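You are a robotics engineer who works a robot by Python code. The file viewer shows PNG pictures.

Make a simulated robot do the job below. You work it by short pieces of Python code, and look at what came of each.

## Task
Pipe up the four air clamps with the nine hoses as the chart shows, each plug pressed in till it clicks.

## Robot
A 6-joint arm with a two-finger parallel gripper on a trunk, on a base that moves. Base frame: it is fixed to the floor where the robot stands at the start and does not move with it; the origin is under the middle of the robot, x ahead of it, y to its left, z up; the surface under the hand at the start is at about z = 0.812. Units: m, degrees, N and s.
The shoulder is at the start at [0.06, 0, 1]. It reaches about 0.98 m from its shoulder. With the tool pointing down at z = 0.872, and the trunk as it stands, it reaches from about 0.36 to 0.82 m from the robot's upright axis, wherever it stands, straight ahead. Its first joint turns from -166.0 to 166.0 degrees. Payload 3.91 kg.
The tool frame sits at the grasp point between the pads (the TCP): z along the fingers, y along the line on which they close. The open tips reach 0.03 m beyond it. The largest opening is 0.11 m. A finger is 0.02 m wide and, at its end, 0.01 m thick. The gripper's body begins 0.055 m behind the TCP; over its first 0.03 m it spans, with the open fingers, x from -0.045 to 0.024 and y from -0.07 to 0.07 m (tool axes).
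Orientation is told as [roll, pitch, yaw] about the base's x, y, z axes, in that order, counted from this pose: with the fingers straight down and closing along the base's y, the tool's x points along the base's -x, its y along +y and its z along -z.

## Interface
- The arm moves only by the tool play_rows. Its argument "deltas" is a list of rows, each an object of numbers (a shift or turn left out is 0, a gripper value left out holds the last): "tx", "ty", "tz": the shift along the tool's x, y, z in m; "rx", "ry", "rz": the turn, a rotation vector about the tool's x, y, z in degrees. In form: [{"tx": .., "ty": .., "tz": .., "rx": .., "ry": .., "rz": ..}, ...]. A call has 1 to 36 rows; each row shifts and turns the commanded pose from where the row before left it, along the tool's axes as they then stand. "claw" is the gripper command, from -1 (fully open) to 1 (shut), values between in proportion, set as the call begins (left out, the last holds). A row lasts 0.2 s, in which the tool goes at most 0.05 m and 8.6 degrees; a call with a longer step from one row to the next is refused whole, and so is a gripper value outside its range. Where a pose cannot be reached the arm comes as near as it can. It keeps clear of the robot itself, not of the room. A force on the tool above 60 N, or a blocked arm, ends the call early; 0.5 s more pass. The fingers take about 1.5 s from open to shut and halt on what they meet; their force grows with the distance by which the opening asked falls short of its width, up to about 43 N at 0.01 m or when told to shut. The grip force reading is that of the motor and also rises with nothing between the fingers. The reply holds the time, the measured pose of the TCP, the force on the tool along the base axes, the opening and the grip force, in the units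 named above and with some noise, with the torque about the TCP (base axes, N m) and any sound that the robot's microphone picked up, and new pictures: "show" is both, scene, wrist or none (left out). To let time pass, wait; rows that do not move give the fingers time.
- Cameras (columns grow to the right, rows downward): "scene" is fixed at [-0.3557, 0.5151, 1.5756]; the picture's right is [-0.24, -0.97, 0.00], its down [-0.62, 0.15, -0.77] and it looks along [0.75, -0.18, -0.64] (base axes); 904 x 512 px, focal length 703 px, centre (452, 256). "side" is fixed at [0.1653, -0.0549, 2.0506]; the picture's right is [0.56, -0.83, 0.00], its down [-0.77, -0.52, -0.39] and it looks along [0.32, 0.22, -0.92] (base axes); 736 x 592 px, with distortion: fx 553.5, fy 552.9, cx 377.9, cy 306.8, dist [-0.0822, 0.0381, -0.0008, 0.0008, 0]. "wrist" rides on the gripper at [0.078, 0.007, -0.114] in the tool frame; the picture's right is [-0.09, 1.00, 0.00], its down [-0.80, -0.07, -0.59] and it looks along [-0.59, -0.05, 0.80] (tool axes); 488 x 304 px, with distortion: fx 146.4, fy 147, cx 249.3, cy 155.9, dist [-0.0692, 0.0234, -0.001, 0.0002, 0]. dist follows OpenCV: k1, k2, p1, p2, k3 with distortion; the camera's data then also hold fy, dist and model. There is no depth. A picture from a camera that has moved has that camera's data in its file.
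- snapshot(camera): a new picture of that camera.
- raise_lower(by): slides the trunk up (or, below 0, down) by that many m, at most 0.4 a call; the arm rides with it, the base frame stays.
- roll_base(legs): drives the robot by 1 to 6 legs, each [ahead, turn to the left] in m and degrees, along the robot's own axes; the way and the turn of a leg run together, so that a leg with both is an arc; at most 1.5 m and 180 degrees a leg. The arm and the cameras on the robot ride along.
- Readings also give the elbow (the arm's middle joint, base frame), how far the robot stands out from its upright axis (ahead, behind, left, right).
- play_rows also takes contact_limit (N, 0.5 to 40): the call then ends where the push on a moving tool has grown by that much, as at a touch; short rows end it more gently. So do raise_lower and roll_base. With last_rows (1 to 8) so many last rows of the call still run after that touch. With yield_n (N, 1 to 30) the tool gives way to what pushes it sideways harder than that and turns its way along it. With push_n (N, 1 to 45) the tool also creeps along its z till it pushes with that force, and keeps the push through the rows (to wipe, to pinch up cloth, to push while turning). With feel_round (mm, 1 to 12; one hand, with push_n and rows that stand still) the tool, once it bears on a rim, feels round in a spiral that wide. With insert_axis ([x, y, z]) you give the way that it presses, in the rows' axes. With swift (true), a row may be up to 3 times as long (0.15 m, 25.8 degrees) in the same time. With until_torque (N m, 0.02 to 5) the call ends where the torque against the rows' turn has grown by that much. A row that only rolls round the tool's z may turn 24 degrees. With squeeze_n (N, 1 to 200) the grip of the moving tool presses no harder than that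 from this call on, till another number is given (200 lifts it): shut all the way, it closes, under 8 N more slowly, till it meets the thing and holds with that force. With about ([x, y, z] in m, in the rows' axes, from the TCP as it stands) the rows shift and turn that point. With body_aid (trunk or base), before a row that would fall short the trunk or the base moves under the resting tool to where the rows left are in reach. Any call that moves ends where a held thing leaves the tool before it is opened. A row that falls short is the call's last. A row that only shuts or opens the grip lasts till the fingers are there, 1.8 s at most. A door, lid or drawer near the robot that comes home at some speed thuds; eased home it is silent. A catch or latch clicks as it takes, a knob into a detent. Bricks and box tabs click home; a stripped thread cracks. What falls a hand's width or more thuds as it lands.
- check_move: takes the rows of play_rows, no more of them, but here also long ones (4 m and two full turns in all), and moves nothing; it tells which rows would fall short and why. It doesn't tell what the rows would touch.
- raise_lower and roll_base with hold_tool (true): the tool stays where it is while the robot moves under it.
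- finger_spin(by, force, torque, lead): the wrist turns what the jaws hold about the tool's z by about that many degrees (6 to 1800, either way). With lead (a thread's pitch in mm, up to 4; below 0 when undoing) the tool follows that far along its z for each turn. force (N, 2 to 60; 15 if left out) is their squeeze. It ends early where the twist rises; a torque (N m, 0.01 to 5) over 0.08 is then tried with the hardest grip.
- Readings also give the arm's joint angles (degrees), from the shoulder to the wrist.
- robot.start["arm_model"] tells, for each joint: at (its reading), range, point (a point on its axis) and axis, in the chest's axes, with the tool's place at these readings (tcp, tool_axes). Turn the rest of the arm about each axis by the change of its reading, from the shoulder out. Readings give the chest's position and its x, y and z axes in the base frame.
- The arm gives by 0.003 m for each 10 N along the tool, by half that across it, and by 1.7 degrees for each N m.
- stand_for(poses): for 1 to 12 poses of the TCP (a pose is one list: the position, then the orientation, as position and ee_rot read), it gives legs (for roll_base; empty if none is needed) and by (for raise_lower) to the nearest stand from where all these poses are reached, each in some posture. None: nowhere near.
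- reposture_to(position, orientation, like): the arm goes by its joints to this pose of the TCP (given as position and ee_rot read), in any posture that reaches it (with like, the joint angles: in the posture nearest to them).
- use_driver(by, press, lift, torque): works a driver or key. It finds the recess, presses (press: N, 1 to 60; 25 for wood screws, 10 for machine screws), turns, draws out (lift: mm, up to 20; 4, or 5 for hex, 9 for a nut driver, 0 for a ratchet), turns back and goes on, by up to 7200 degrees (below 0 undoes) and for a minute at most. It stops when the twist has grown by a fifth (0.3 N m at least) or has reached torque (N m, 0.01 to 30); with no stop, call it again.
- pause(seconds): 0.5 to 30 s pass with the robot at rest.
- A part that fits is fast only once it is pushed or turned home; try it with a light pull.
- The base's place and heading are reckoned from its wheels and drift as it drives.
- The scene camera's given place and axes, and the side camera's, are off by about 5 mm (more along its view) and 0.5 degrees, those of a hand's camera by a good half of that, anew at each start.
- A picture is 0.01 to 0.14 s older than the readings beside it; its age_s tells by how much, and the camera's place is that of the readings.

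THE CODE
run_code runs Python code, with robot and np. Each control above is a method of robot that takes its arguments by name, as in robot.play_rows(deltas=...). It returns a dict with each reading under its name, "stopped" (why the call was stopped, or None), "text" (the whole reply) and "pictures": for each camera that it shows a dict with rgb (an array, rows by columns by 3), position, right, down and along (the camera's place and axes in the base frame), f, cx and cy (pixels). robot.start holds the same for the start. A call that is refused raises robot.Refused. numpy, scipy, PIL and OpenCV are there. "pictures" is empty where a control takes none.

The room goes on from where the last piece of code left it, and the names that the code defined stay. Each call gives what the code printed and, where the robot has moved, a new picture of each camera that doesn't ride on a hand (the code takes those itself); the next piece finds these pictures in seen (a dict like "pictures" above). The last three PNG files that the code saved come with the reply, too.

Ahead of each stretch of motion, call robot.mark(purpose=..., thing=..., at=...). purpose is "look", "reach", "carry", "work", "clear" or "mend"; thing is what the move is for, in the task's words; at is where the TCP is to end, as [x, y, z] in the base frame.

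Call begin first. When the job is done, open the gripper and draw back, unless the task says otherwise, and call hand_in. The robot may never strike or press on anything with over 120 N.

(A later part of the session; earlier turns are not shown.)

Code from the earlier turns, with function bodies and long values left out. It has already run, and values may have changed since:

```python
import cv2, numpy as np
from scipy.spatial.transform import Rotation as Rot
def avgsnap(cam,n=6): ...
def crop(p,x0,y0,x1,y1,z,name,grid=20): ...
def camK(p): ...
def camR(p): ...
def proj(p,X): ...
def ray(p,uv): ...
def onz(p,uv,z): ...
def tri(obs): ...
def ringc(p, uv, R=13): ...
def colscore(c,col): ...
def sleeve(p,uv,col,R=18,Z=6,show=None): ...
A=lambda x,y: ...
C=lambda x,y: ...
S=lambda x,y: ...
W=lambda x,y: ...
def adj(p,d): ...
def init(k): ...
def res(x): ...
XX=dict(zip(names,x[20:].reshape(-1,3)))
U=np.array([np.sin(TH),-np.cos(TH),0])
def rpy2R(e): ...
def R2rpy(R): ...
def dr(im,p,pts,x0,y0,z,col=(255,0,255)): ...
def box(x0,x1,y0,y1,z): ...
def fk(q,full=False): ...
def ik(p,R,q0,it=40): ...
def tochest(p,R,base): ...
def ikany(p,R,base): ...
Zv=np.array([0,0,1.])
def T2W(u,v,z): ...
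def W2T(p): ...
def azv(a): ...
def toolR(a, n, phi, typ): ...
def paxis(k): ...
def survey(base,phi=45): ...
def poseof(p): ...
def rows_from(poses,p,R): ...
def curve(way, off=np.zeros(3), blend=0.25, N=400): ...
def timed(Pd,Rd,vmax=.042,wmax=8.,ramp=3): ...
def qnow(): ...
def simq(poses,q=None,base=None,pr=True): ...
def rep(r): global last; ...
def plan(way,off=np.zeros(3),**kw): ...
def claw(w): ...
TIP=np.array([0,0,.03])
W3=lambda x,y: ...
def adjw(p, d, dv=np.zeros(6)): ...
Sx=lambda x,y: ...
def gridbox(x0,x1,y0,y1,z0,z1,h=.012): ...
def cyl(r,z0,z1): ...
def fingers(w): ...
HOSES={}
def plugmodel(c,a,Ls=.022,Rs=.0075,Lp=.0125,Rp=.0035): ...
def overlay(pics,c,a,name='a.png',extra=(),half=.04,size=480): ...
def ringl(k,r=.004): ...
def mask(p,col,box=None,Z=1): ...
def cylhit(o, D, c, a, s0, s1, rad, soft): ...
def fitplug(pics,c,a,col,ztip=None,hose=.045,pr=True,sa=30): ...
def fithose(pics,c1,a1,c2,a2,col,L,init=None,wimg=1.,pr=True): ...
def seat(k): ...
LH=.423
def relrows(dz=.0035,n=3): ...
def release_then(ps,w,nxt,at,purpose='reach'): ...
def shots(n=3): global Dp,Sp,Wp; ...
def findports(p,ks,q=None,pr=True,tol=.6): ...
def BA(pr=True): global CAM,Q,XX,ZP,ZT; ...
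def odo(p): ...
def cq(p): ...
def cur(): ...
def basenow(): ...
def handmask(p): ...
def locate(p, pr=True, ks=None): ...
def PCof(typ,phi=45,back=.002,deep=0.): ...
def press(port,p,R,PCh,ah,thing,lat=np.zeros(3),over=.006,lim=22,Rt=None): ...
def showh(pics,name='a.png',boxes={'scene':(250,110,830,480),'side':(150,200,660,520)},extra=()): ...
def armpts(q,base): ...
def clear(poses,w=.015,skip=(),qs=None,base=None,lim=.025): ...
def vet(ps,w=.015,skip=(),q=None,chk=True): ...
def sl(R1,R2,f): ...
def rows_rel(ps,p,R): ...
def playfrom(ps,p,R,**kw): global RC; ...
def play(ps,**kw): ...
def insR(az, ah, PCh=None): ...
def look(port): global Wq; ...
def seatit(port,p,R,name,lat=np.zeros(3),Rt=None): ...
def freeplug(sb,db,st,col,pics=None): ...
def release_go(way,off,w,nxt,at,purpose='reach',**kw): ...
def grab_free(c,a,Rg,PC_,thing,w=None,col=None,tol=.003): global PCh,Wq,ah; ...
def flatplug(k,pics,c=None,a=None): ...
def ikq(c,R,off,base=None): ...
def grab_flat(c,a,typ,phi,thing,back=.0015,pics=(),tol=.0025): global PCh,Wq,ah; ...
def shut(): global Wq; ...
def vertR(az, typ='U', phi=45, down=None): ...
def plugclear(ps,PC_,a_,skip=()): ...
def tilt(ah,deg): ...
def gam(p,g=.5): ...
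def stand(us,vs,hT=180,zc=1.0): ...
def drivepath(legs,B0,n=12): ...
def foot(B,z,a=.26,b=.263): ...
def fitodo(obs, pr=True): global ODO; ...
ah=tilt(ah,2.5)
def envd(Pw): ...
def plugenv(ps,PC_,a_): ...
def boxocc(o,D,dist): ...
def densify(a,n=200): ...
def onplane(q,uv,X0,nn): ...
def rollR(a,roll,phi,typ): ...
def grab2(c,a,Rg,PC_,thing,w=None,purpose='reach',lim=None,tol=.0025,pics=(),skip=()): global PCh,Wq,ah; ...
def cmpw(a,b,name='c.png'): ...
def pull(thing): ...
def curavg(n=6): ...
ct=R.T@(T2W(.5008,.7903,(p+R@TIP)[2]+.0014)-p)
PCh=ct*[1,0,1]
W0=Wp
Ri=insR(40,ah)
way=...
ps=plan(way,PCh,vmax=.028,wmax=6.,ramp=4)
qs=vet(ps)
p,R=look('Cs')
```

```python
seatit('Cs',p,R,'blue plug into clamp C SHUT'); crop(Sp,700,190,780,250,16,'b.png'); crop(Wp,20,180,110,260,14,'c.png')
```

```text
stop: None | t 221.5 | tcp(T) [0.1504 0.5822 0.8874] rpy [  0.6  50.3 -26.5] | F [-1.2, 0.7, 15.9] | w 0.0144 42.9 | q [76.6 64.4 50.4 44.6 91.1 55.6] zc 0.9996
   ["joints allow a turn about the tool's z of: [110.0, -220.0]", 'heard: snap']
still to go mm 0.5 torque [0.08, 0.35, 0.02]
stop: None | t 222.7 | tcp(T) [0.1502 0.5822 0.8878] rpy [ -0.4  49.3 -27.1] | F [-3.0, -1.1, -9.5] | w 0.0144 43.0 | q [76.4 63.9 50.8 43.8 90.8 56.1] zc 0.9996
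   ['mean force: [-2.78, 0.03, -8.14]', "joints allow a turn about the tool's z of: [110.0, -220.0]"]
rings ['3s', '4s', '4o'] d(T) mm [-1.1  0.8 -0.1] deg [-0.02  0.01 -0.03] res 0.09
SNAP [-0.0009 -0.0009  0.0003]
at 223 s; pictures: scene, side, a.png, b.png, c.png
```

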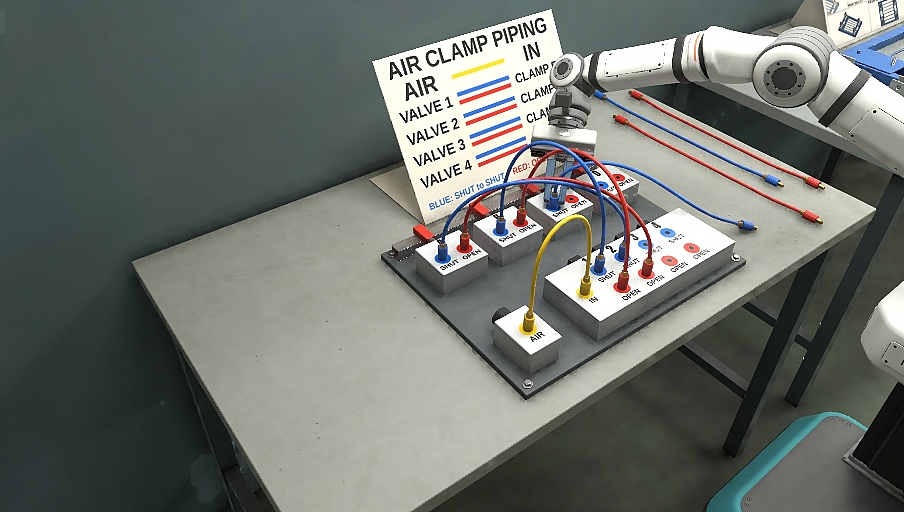

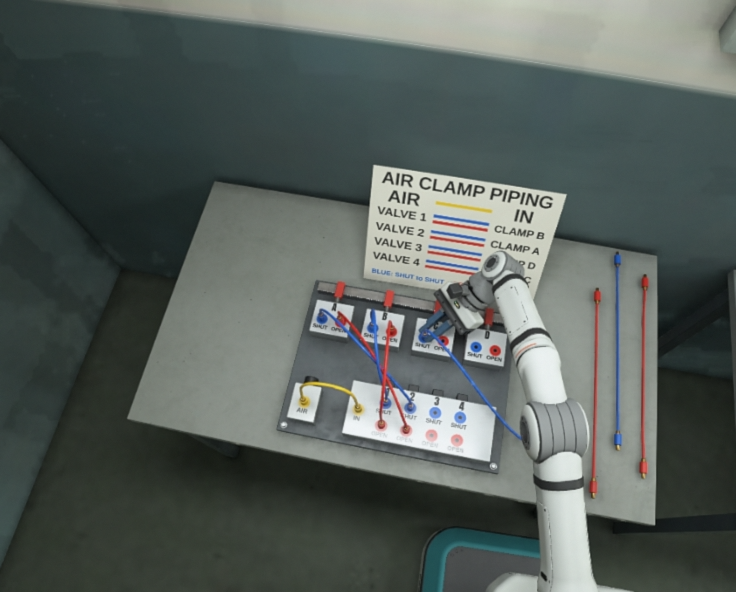

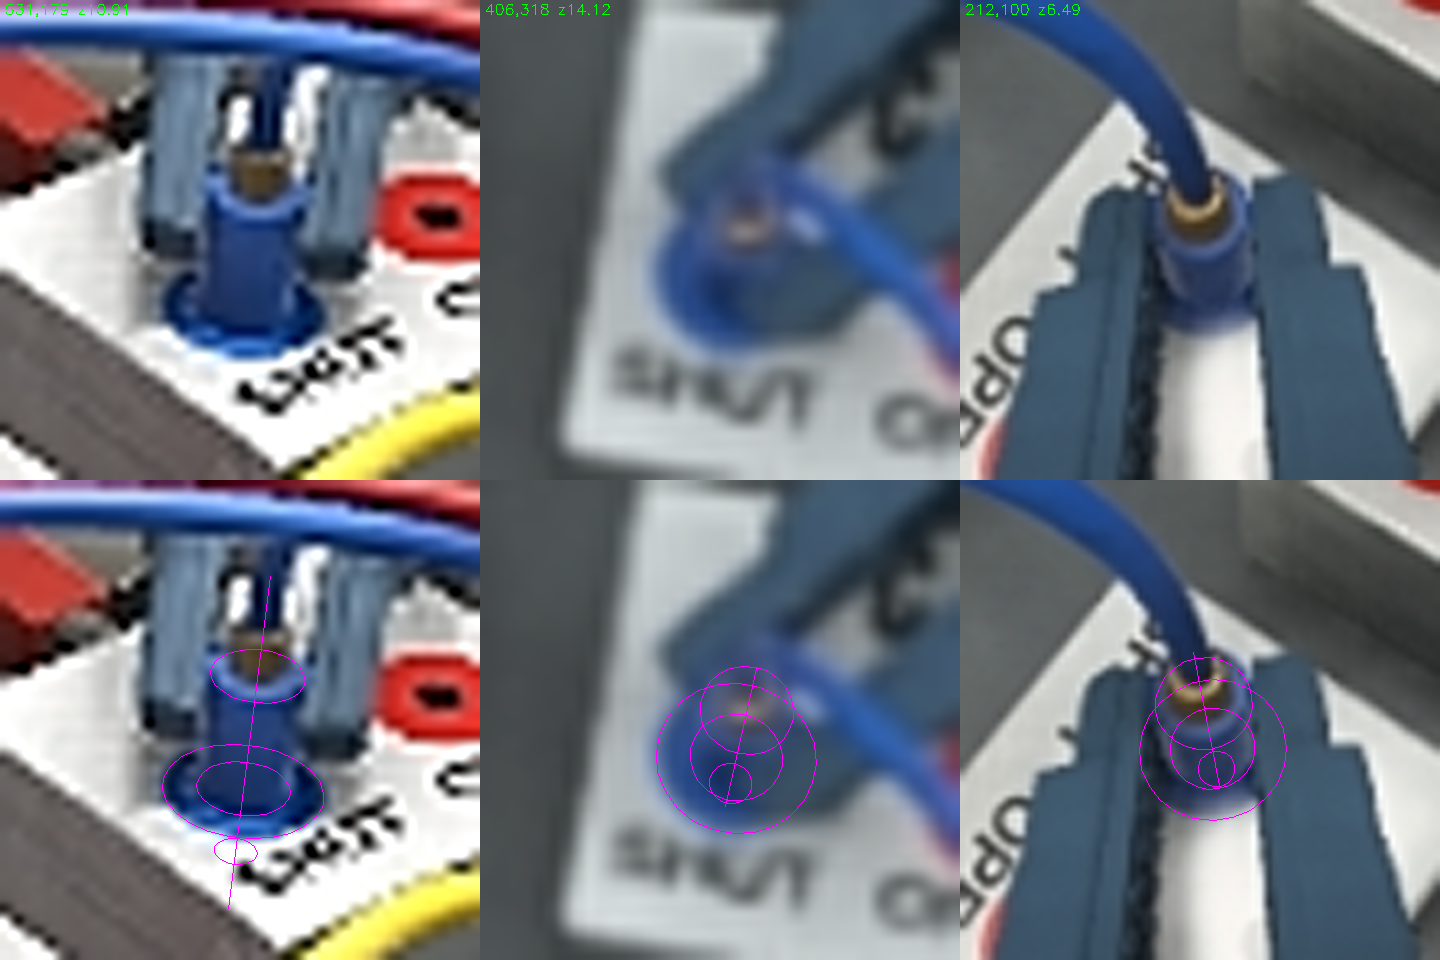

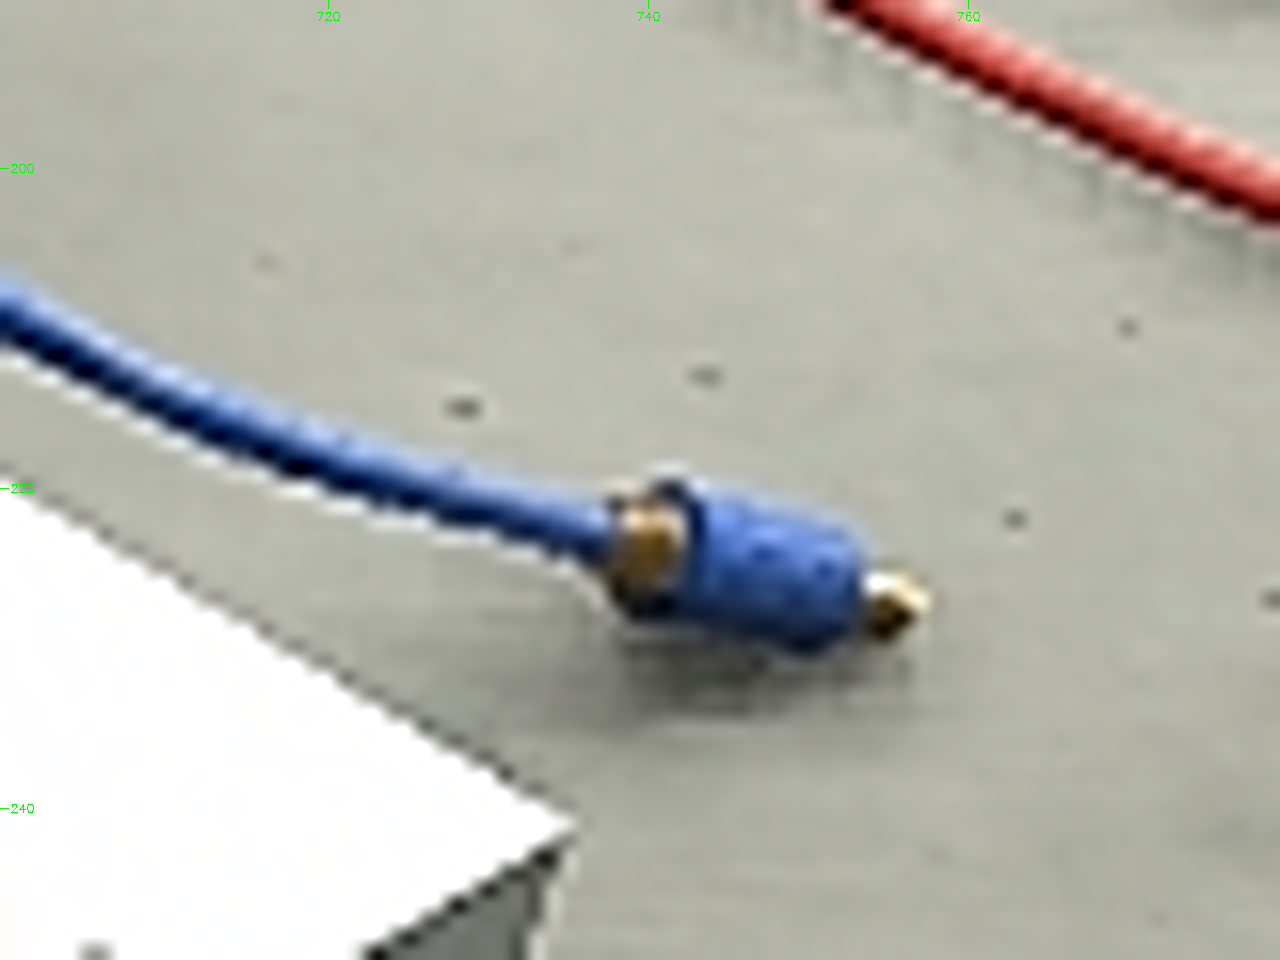

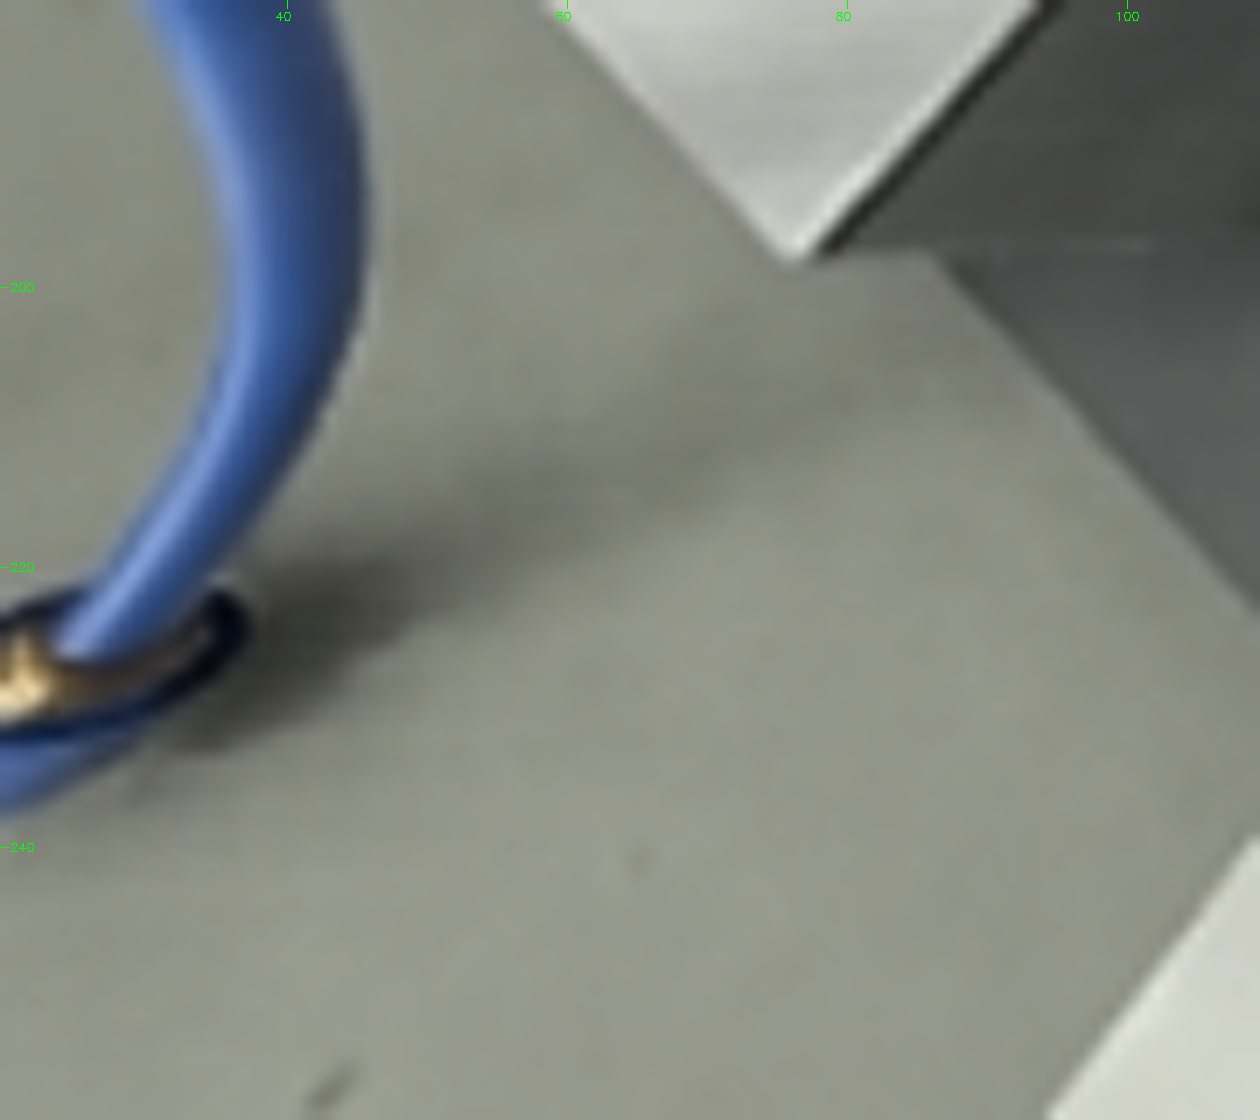

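```python
shots(3); Wq,p,R=locate(Wp,False)
b_,e=tri([(cq(Sp),(741,224)),(Wq,(25,227))]); print(W2T(b_),e)
t_=onz(cq(Sp),(756,227.5),.806); t_=np.ravel(t_); a2=(t_-b_)/np.linalg.norm(t_-b_); print(W2T(t_),np.linalg.norm(t_-b_))
c2,a2=fitplug([Sp,Wq],b_+.011*a2,a2,'b',ztip=.8008,hose=.025); overlay([Sp,Wq],c2,a2)
HOSES['b3']=fithose([Sp,Dp],seat('Cs'),-Zv,c2,a2,'b',LH); showh([Sp,Dp],'b.png')
```

```text
[0.4189 0.3722 0.8153] [array([-0.1,  0.1]), array([-0.3,  0.1])]
[0.4453 0.3559 0.806 ] 0.0323849798628099
plug [0.4275 0.3676 0.8117] az -27.5 down 21.7 lowest 0.8006 cost 19.1
apex [0.1879 0.5086 0.9597] len 0.423
at 223 s; pictures: a.png, b.png
```

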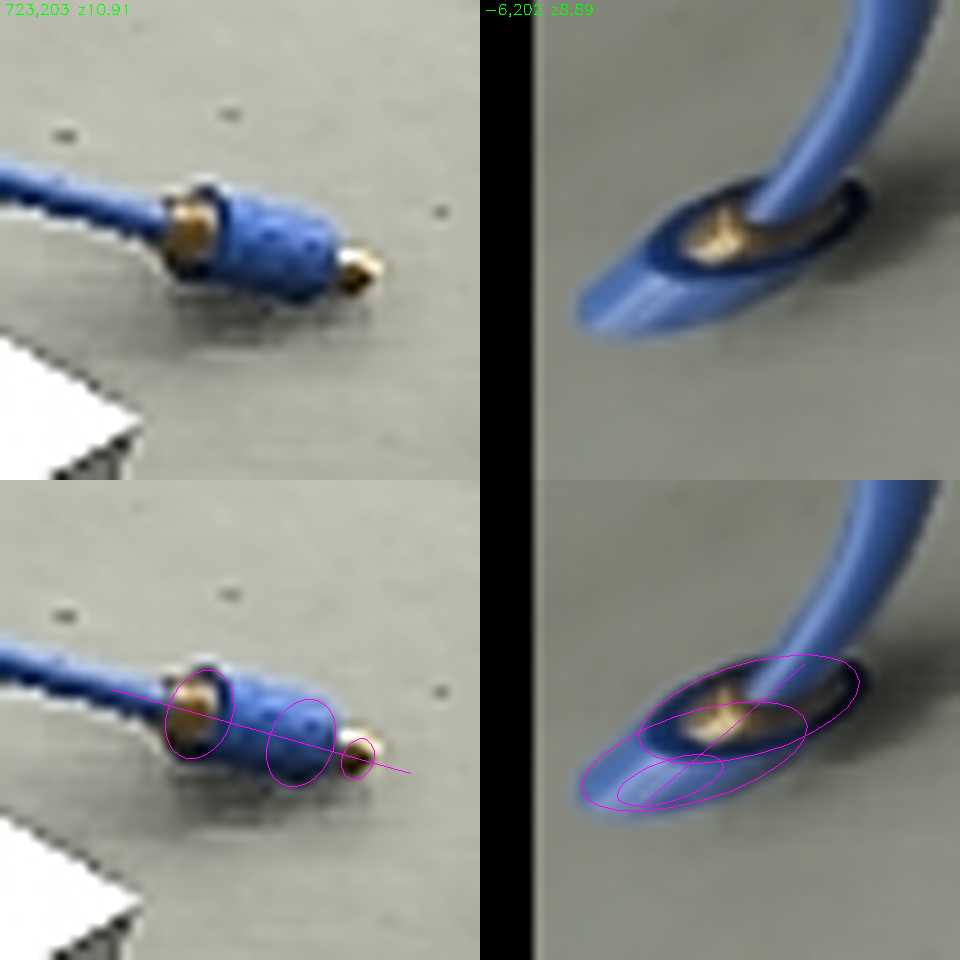

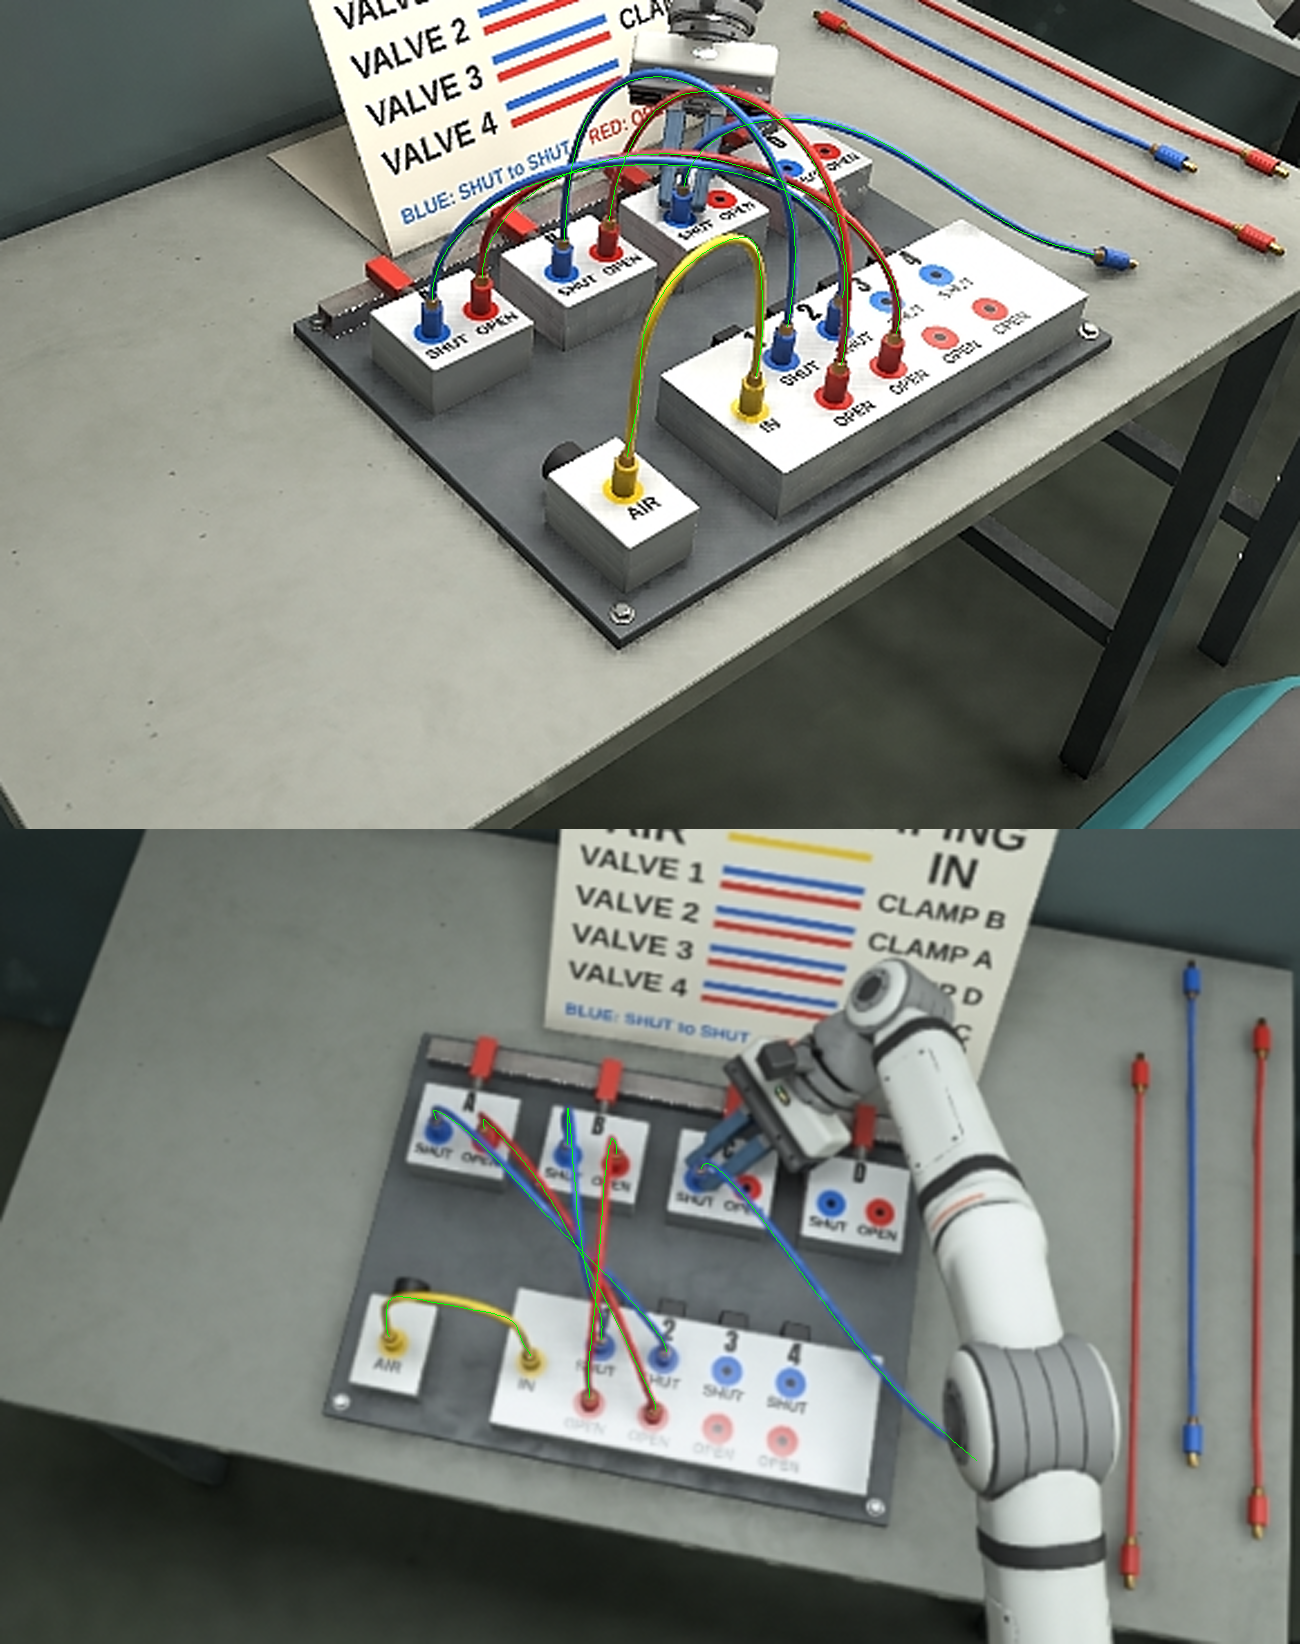

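```python
PC2=PCof('T',55,.0005,.0065)[0]; Rg=toolR(a2,Zv,55,'T'); clear([(c2-Rg@PC2,Rg)],.028,skip=('b3',)); print(ikq(c2,Rg,PC2))
for az in(0,-15,-30): Ri=toolR(-Zv,azv(az),55,'T'); print(az,ikq(seat('4s'),Ri,PC2),ikq(seat('4o'),Ri,PC2))
p,R=cur(); c0=p+R@PC2
way=[(c0+.04*azv(40)+.035*Zv,R),(T2W(.28,.57,.975),sl(R,Rg,.35)),(T2W(.405,.42,.94),sl(R,Rg,.9)),(c2-.04*Rg[:,2],Rg)]
ps=plan(way,PC2); qs=vet(ps,.028)
```

```text
clear {'fing': (0.0023, 'table', 0)} hoses {}
(array([ 80.,  26., 126., -17.,  38., 144.]), 21)
0 (array([ 87.,  30., 126.,  79.,  56.,  29.]), 21) (array([ 86.,  27., 134.,  83.,  55.,  23.]), 13)
-15 (array([ 85.,  27., 134.,  98.,  50.,  24.]), 13) (array([ 84.,  24., 142., 103.,  50.,  17.]), 5)
-30 (array([ 81.,  24., 141., 121.,  46.,  16.]), 6) (array([ 79.,  21., 149., 127.,  48.,  10.]), -2)
n 16 q end [ 79.  22. 124. -15.  44. 142.] min [ 77.  18.  47. -15.  44.  56.] max [ 84.  64. 124.  43.  94. 142.] step [ 2.  7.  8.  6.  6. 10.] margin 21 err 0.0
clear {'fing': (0.01, 'C', 0)} hoses {('b3', 'fing'): (0.01, 0)}
every row is in reach
at 223 s; pictures: scene, side
```

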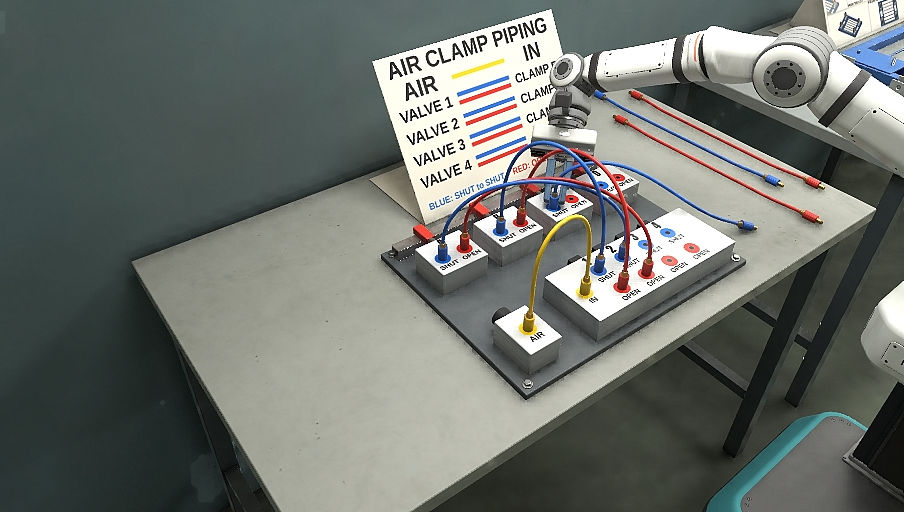

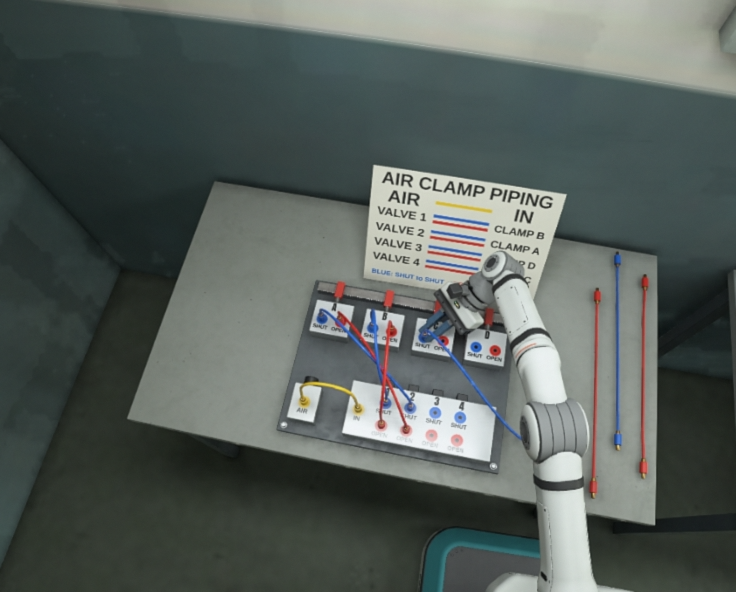

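```python
Sf=Sp; Wf=Wq
release_go(way,PC2,.028,'blue hose from clamp C, free plug',c2-Rg@PC2)
shots(); Wq,p,R=locate(Wp)
c2n,a2n=fitplug([Sf,Wq],c2,a2,'b',ztip=.8008,hose=.02); overlay([Sf,Sp,Wq],c2n,a2n); crop(Wp,0,0,488,304,3,'b.png')
c3,a3=fitplug([Sp,Wq],c2,a2,'b',hose=.02)
```

```text
stop: None | t 227.3 | tcp(T) [0.4133 0.3759 0.8719] rpy [ -0.1 -12.9 -94.4] | F [0.3, -0.6, 0.3] | w 0.0284 0.0 | q [ 79.2  22.  123.6 -14.1  43.7 141.4] zc 1.0007
   ["joints allow a turn about the tool's z of: [30.0, -310.0]"]
no rings
plug [0.4257 0.3656 0.8136] az -23.6 down 23.5 lowest 0.8019 cost 8.8
plug [0.426  0.3651 0.8134] az -24.0 down 21.8 lowest 0.8022 cost 8.3
at 227 s; pictures: scene, side, a.png, b.png
```

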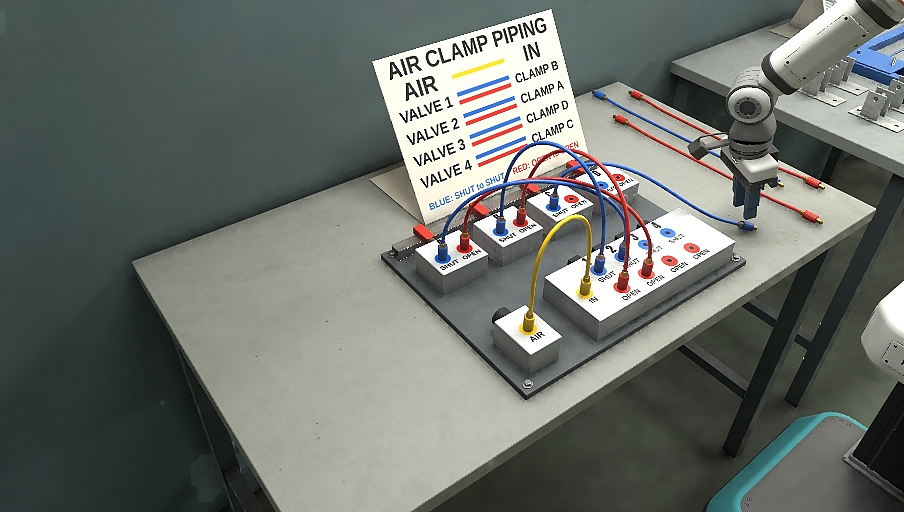

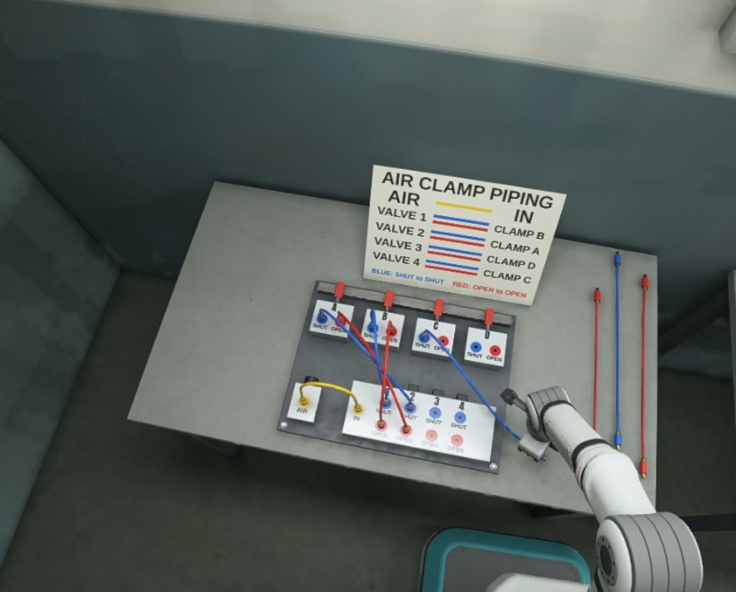

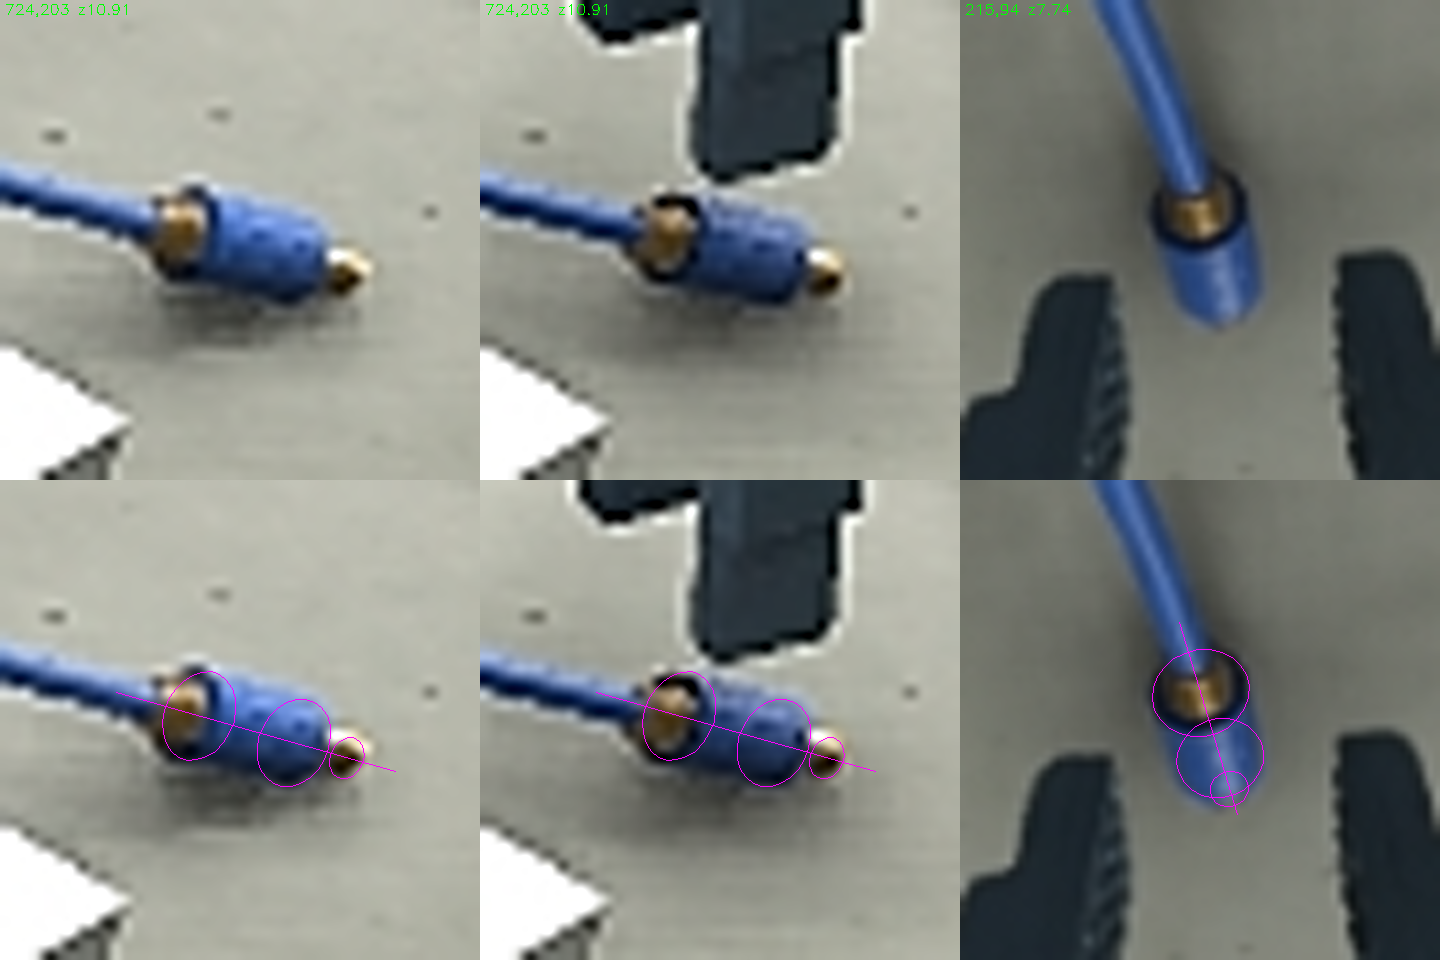

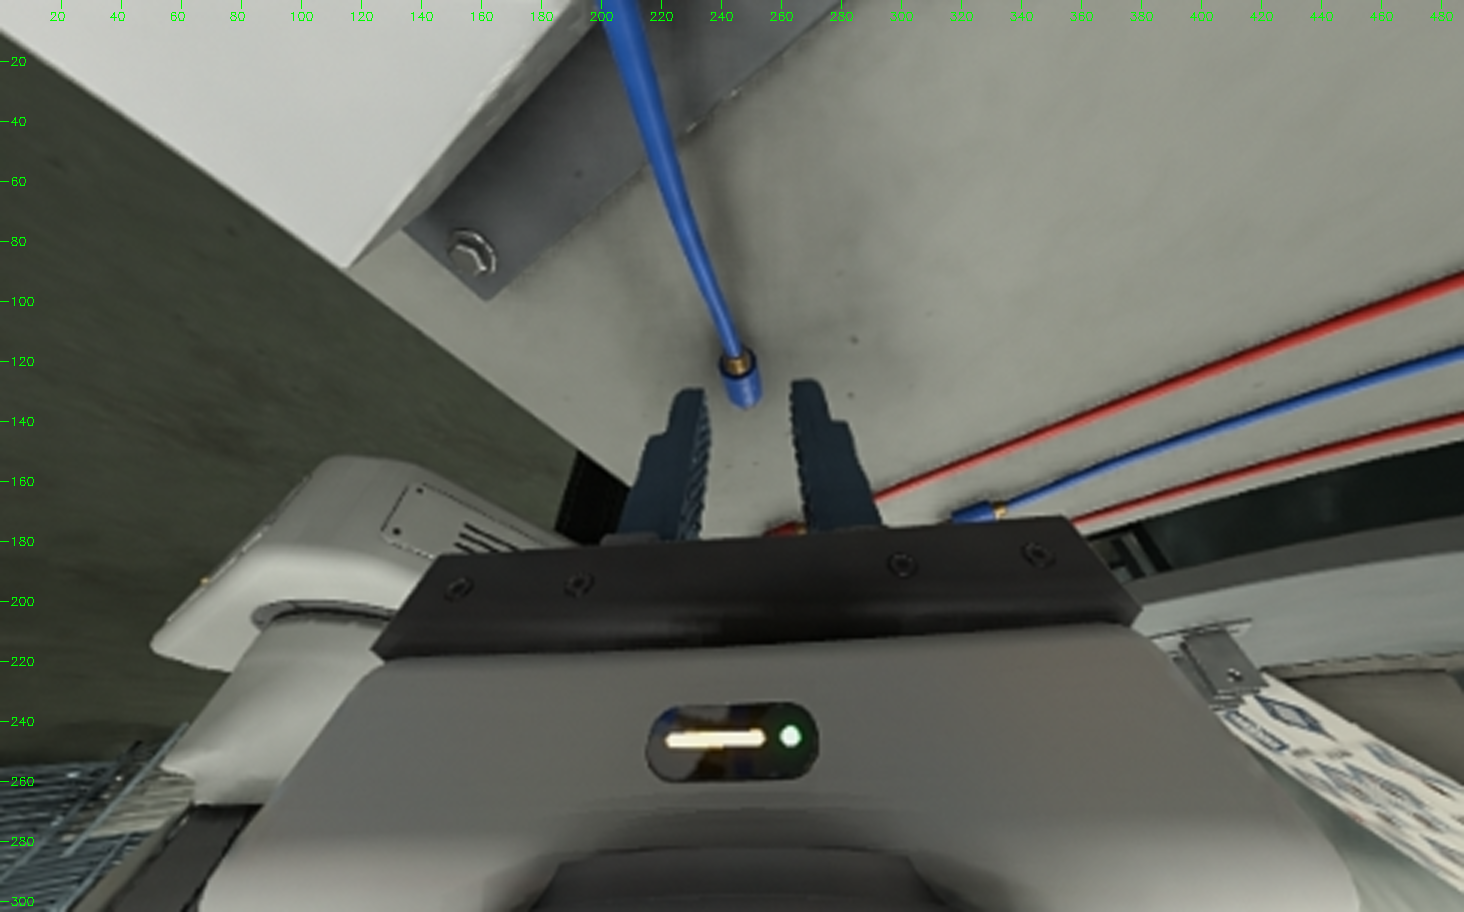

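```python
c2=(c2n+c3)/2-.0008*a3; a2=(a2n+a3); a2/=np.linalg.norm(a2)
PC2=PCof('T',55,0.,.0065)[0]; Rg=toolR(a2,Zv,55,'T')
print(grab2(c2,a2,Rg,PC2,'blue hose from clamp C, free plug',skip=('b3',))); print(PCh,ah); W0=Wp
```

```text
clear {'fing': (0.0048, 'table', 4)} hoses {}
stop: None | t 228.8 | tcp(T) [0.417  0.3707 0.8385] rpy [ -0.1 -12.4 -91.1] | F [0.7, -0.1, 0.1] | w 0.0284 0.0 | q [ 79.5  25.1 126.4 -16.4  37.1 140.7] zc 1.0007
   ["joints allow a turn about the tool's z of: [30.0, -310.0]"]
no rings
plug off: along 1.1 out -1.1 side -1.2
stop: None | t 229.5 | tcp(T) [0.417  0.3708 0.8384] rpy [ -0.1 -12.4 -91.1] | F [0.8, 0.3, 0.2] | w 0.0142 43.0 | q [ 79.5  25.1 126.4 -16.4  37.1 140.7] zc 1.0007
   ['mean force: [-0.05, 0.09, 0.34]', "joints allow a turn about the tool's z of: [30.0, -310.0]"]
no rings
True
[-0.004  -0.      0.0262] [-0.8185  0.      0.5746]
at 230 s; pictures: scene, side, a.png, b.png
```

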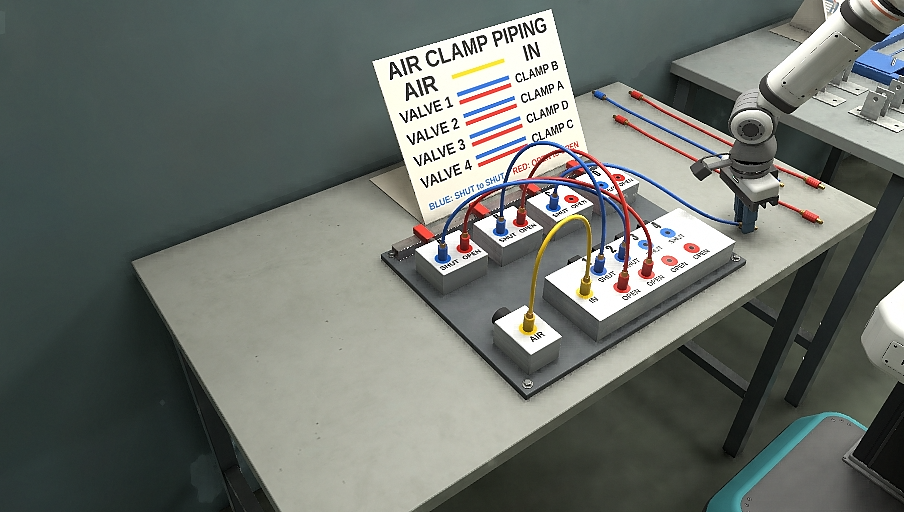

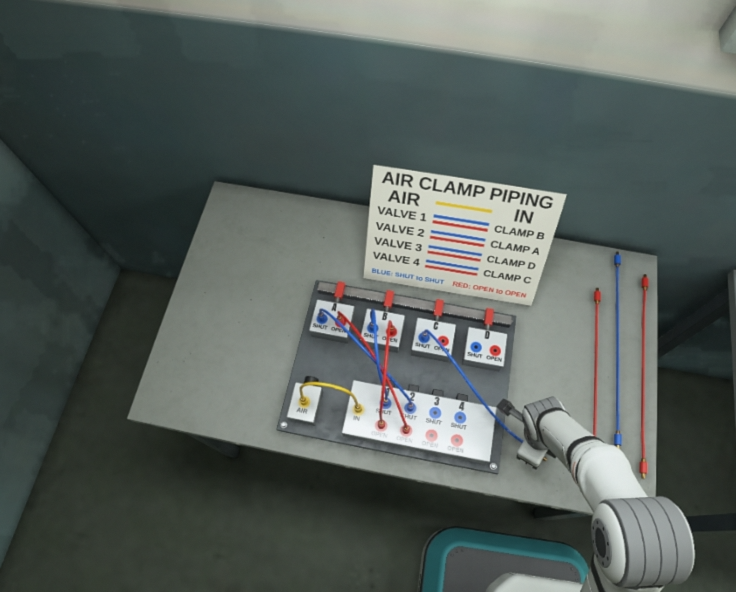

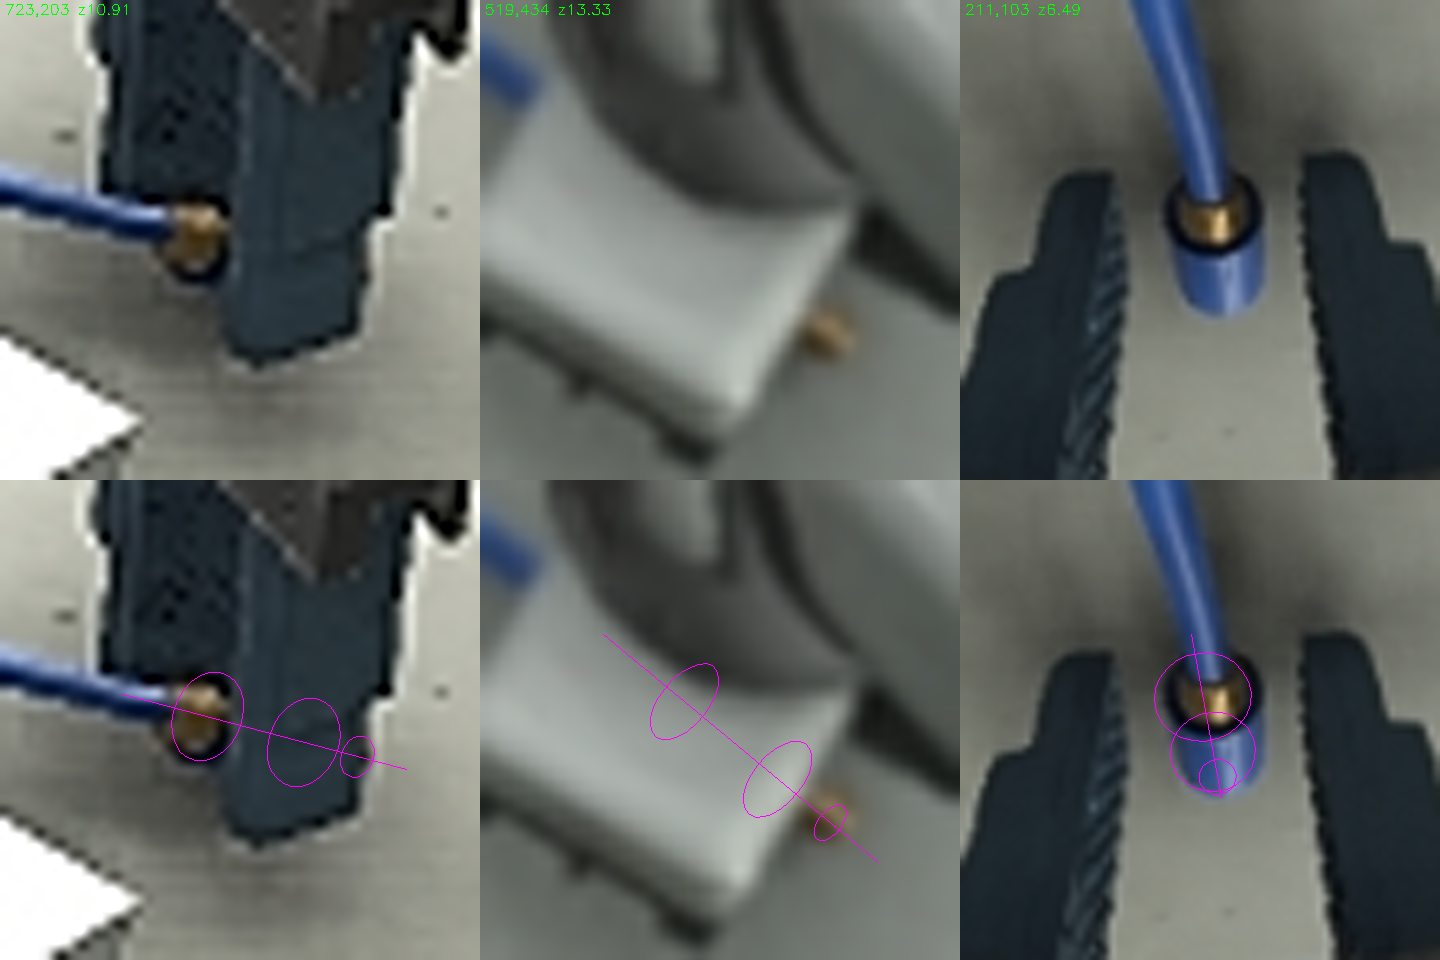

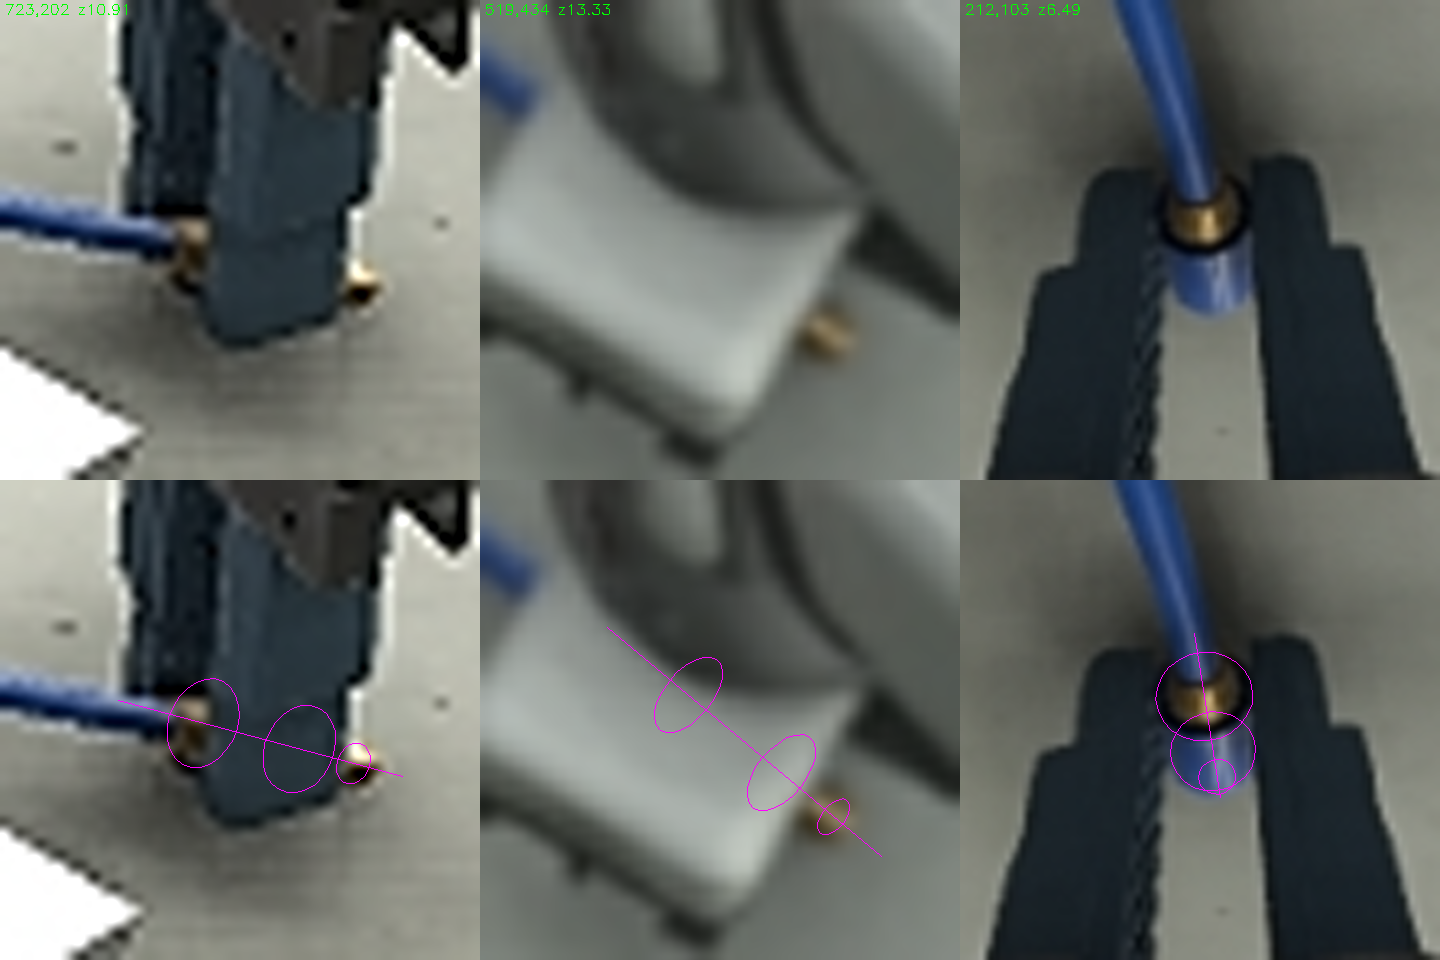

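```python
PCh=PCh+.0006*PCof('T',55)[2]
p,R=cur(); Ri=insR(-12,ah); s1=seat('4s')
way=[(T2W(.405,.378,.885),sl(R,Ri,.2)),(T2W(.32,.398,.945),sl(R,Ri,.62)),(s1+.058*Zv+.015*U,Ri),(s1+.024*Zv,Ri)]
ps=plan(way,PCh,vmax=.024,wmax=5); qs=vet(ps,skip=('b3',)); plugclear(ps,PCh,ah,('b3',)); plugenv(ps,PCh,ah); print(np.round(qs[:,2:]).astype(int).tolist())
```

```text
n 18 q end [ 85.  24. 132.  91.  51.  30.] min [ 80.  10. 126. -15.  37.  30.] max [ 88.  24. 132.  91.  51. 139.] step [1. 3. 1. 9. 3. 9.] margin 15 err 0.0
clear {'fing': (0.0115, 'table', 0)} hoses {}
every row is in reach
  plug to room 0.024 valve row 15 | chart []
[[127, -15, 37, 139], [127, -12, 37, 135], [127, -6, 38, 129], [126, 0, 39, 122], [126, 7, 39, 115], [126, 14, 39, 108], [126, 21, 39, 101], [126, 28, 40, 95], [126, 35, 41, 88], [126, 42, 42, 81], [127, 50, 42, 73], [129, 59, 43, 65], [130, 67, 45, 56], [131, 75, 47, 48], [131, 82, 50, 40], [132, 87, 51, 33], [132, 90, 51, 31], [132, 91, 51, 30]]
at 230 s; pictures: scene, side
```

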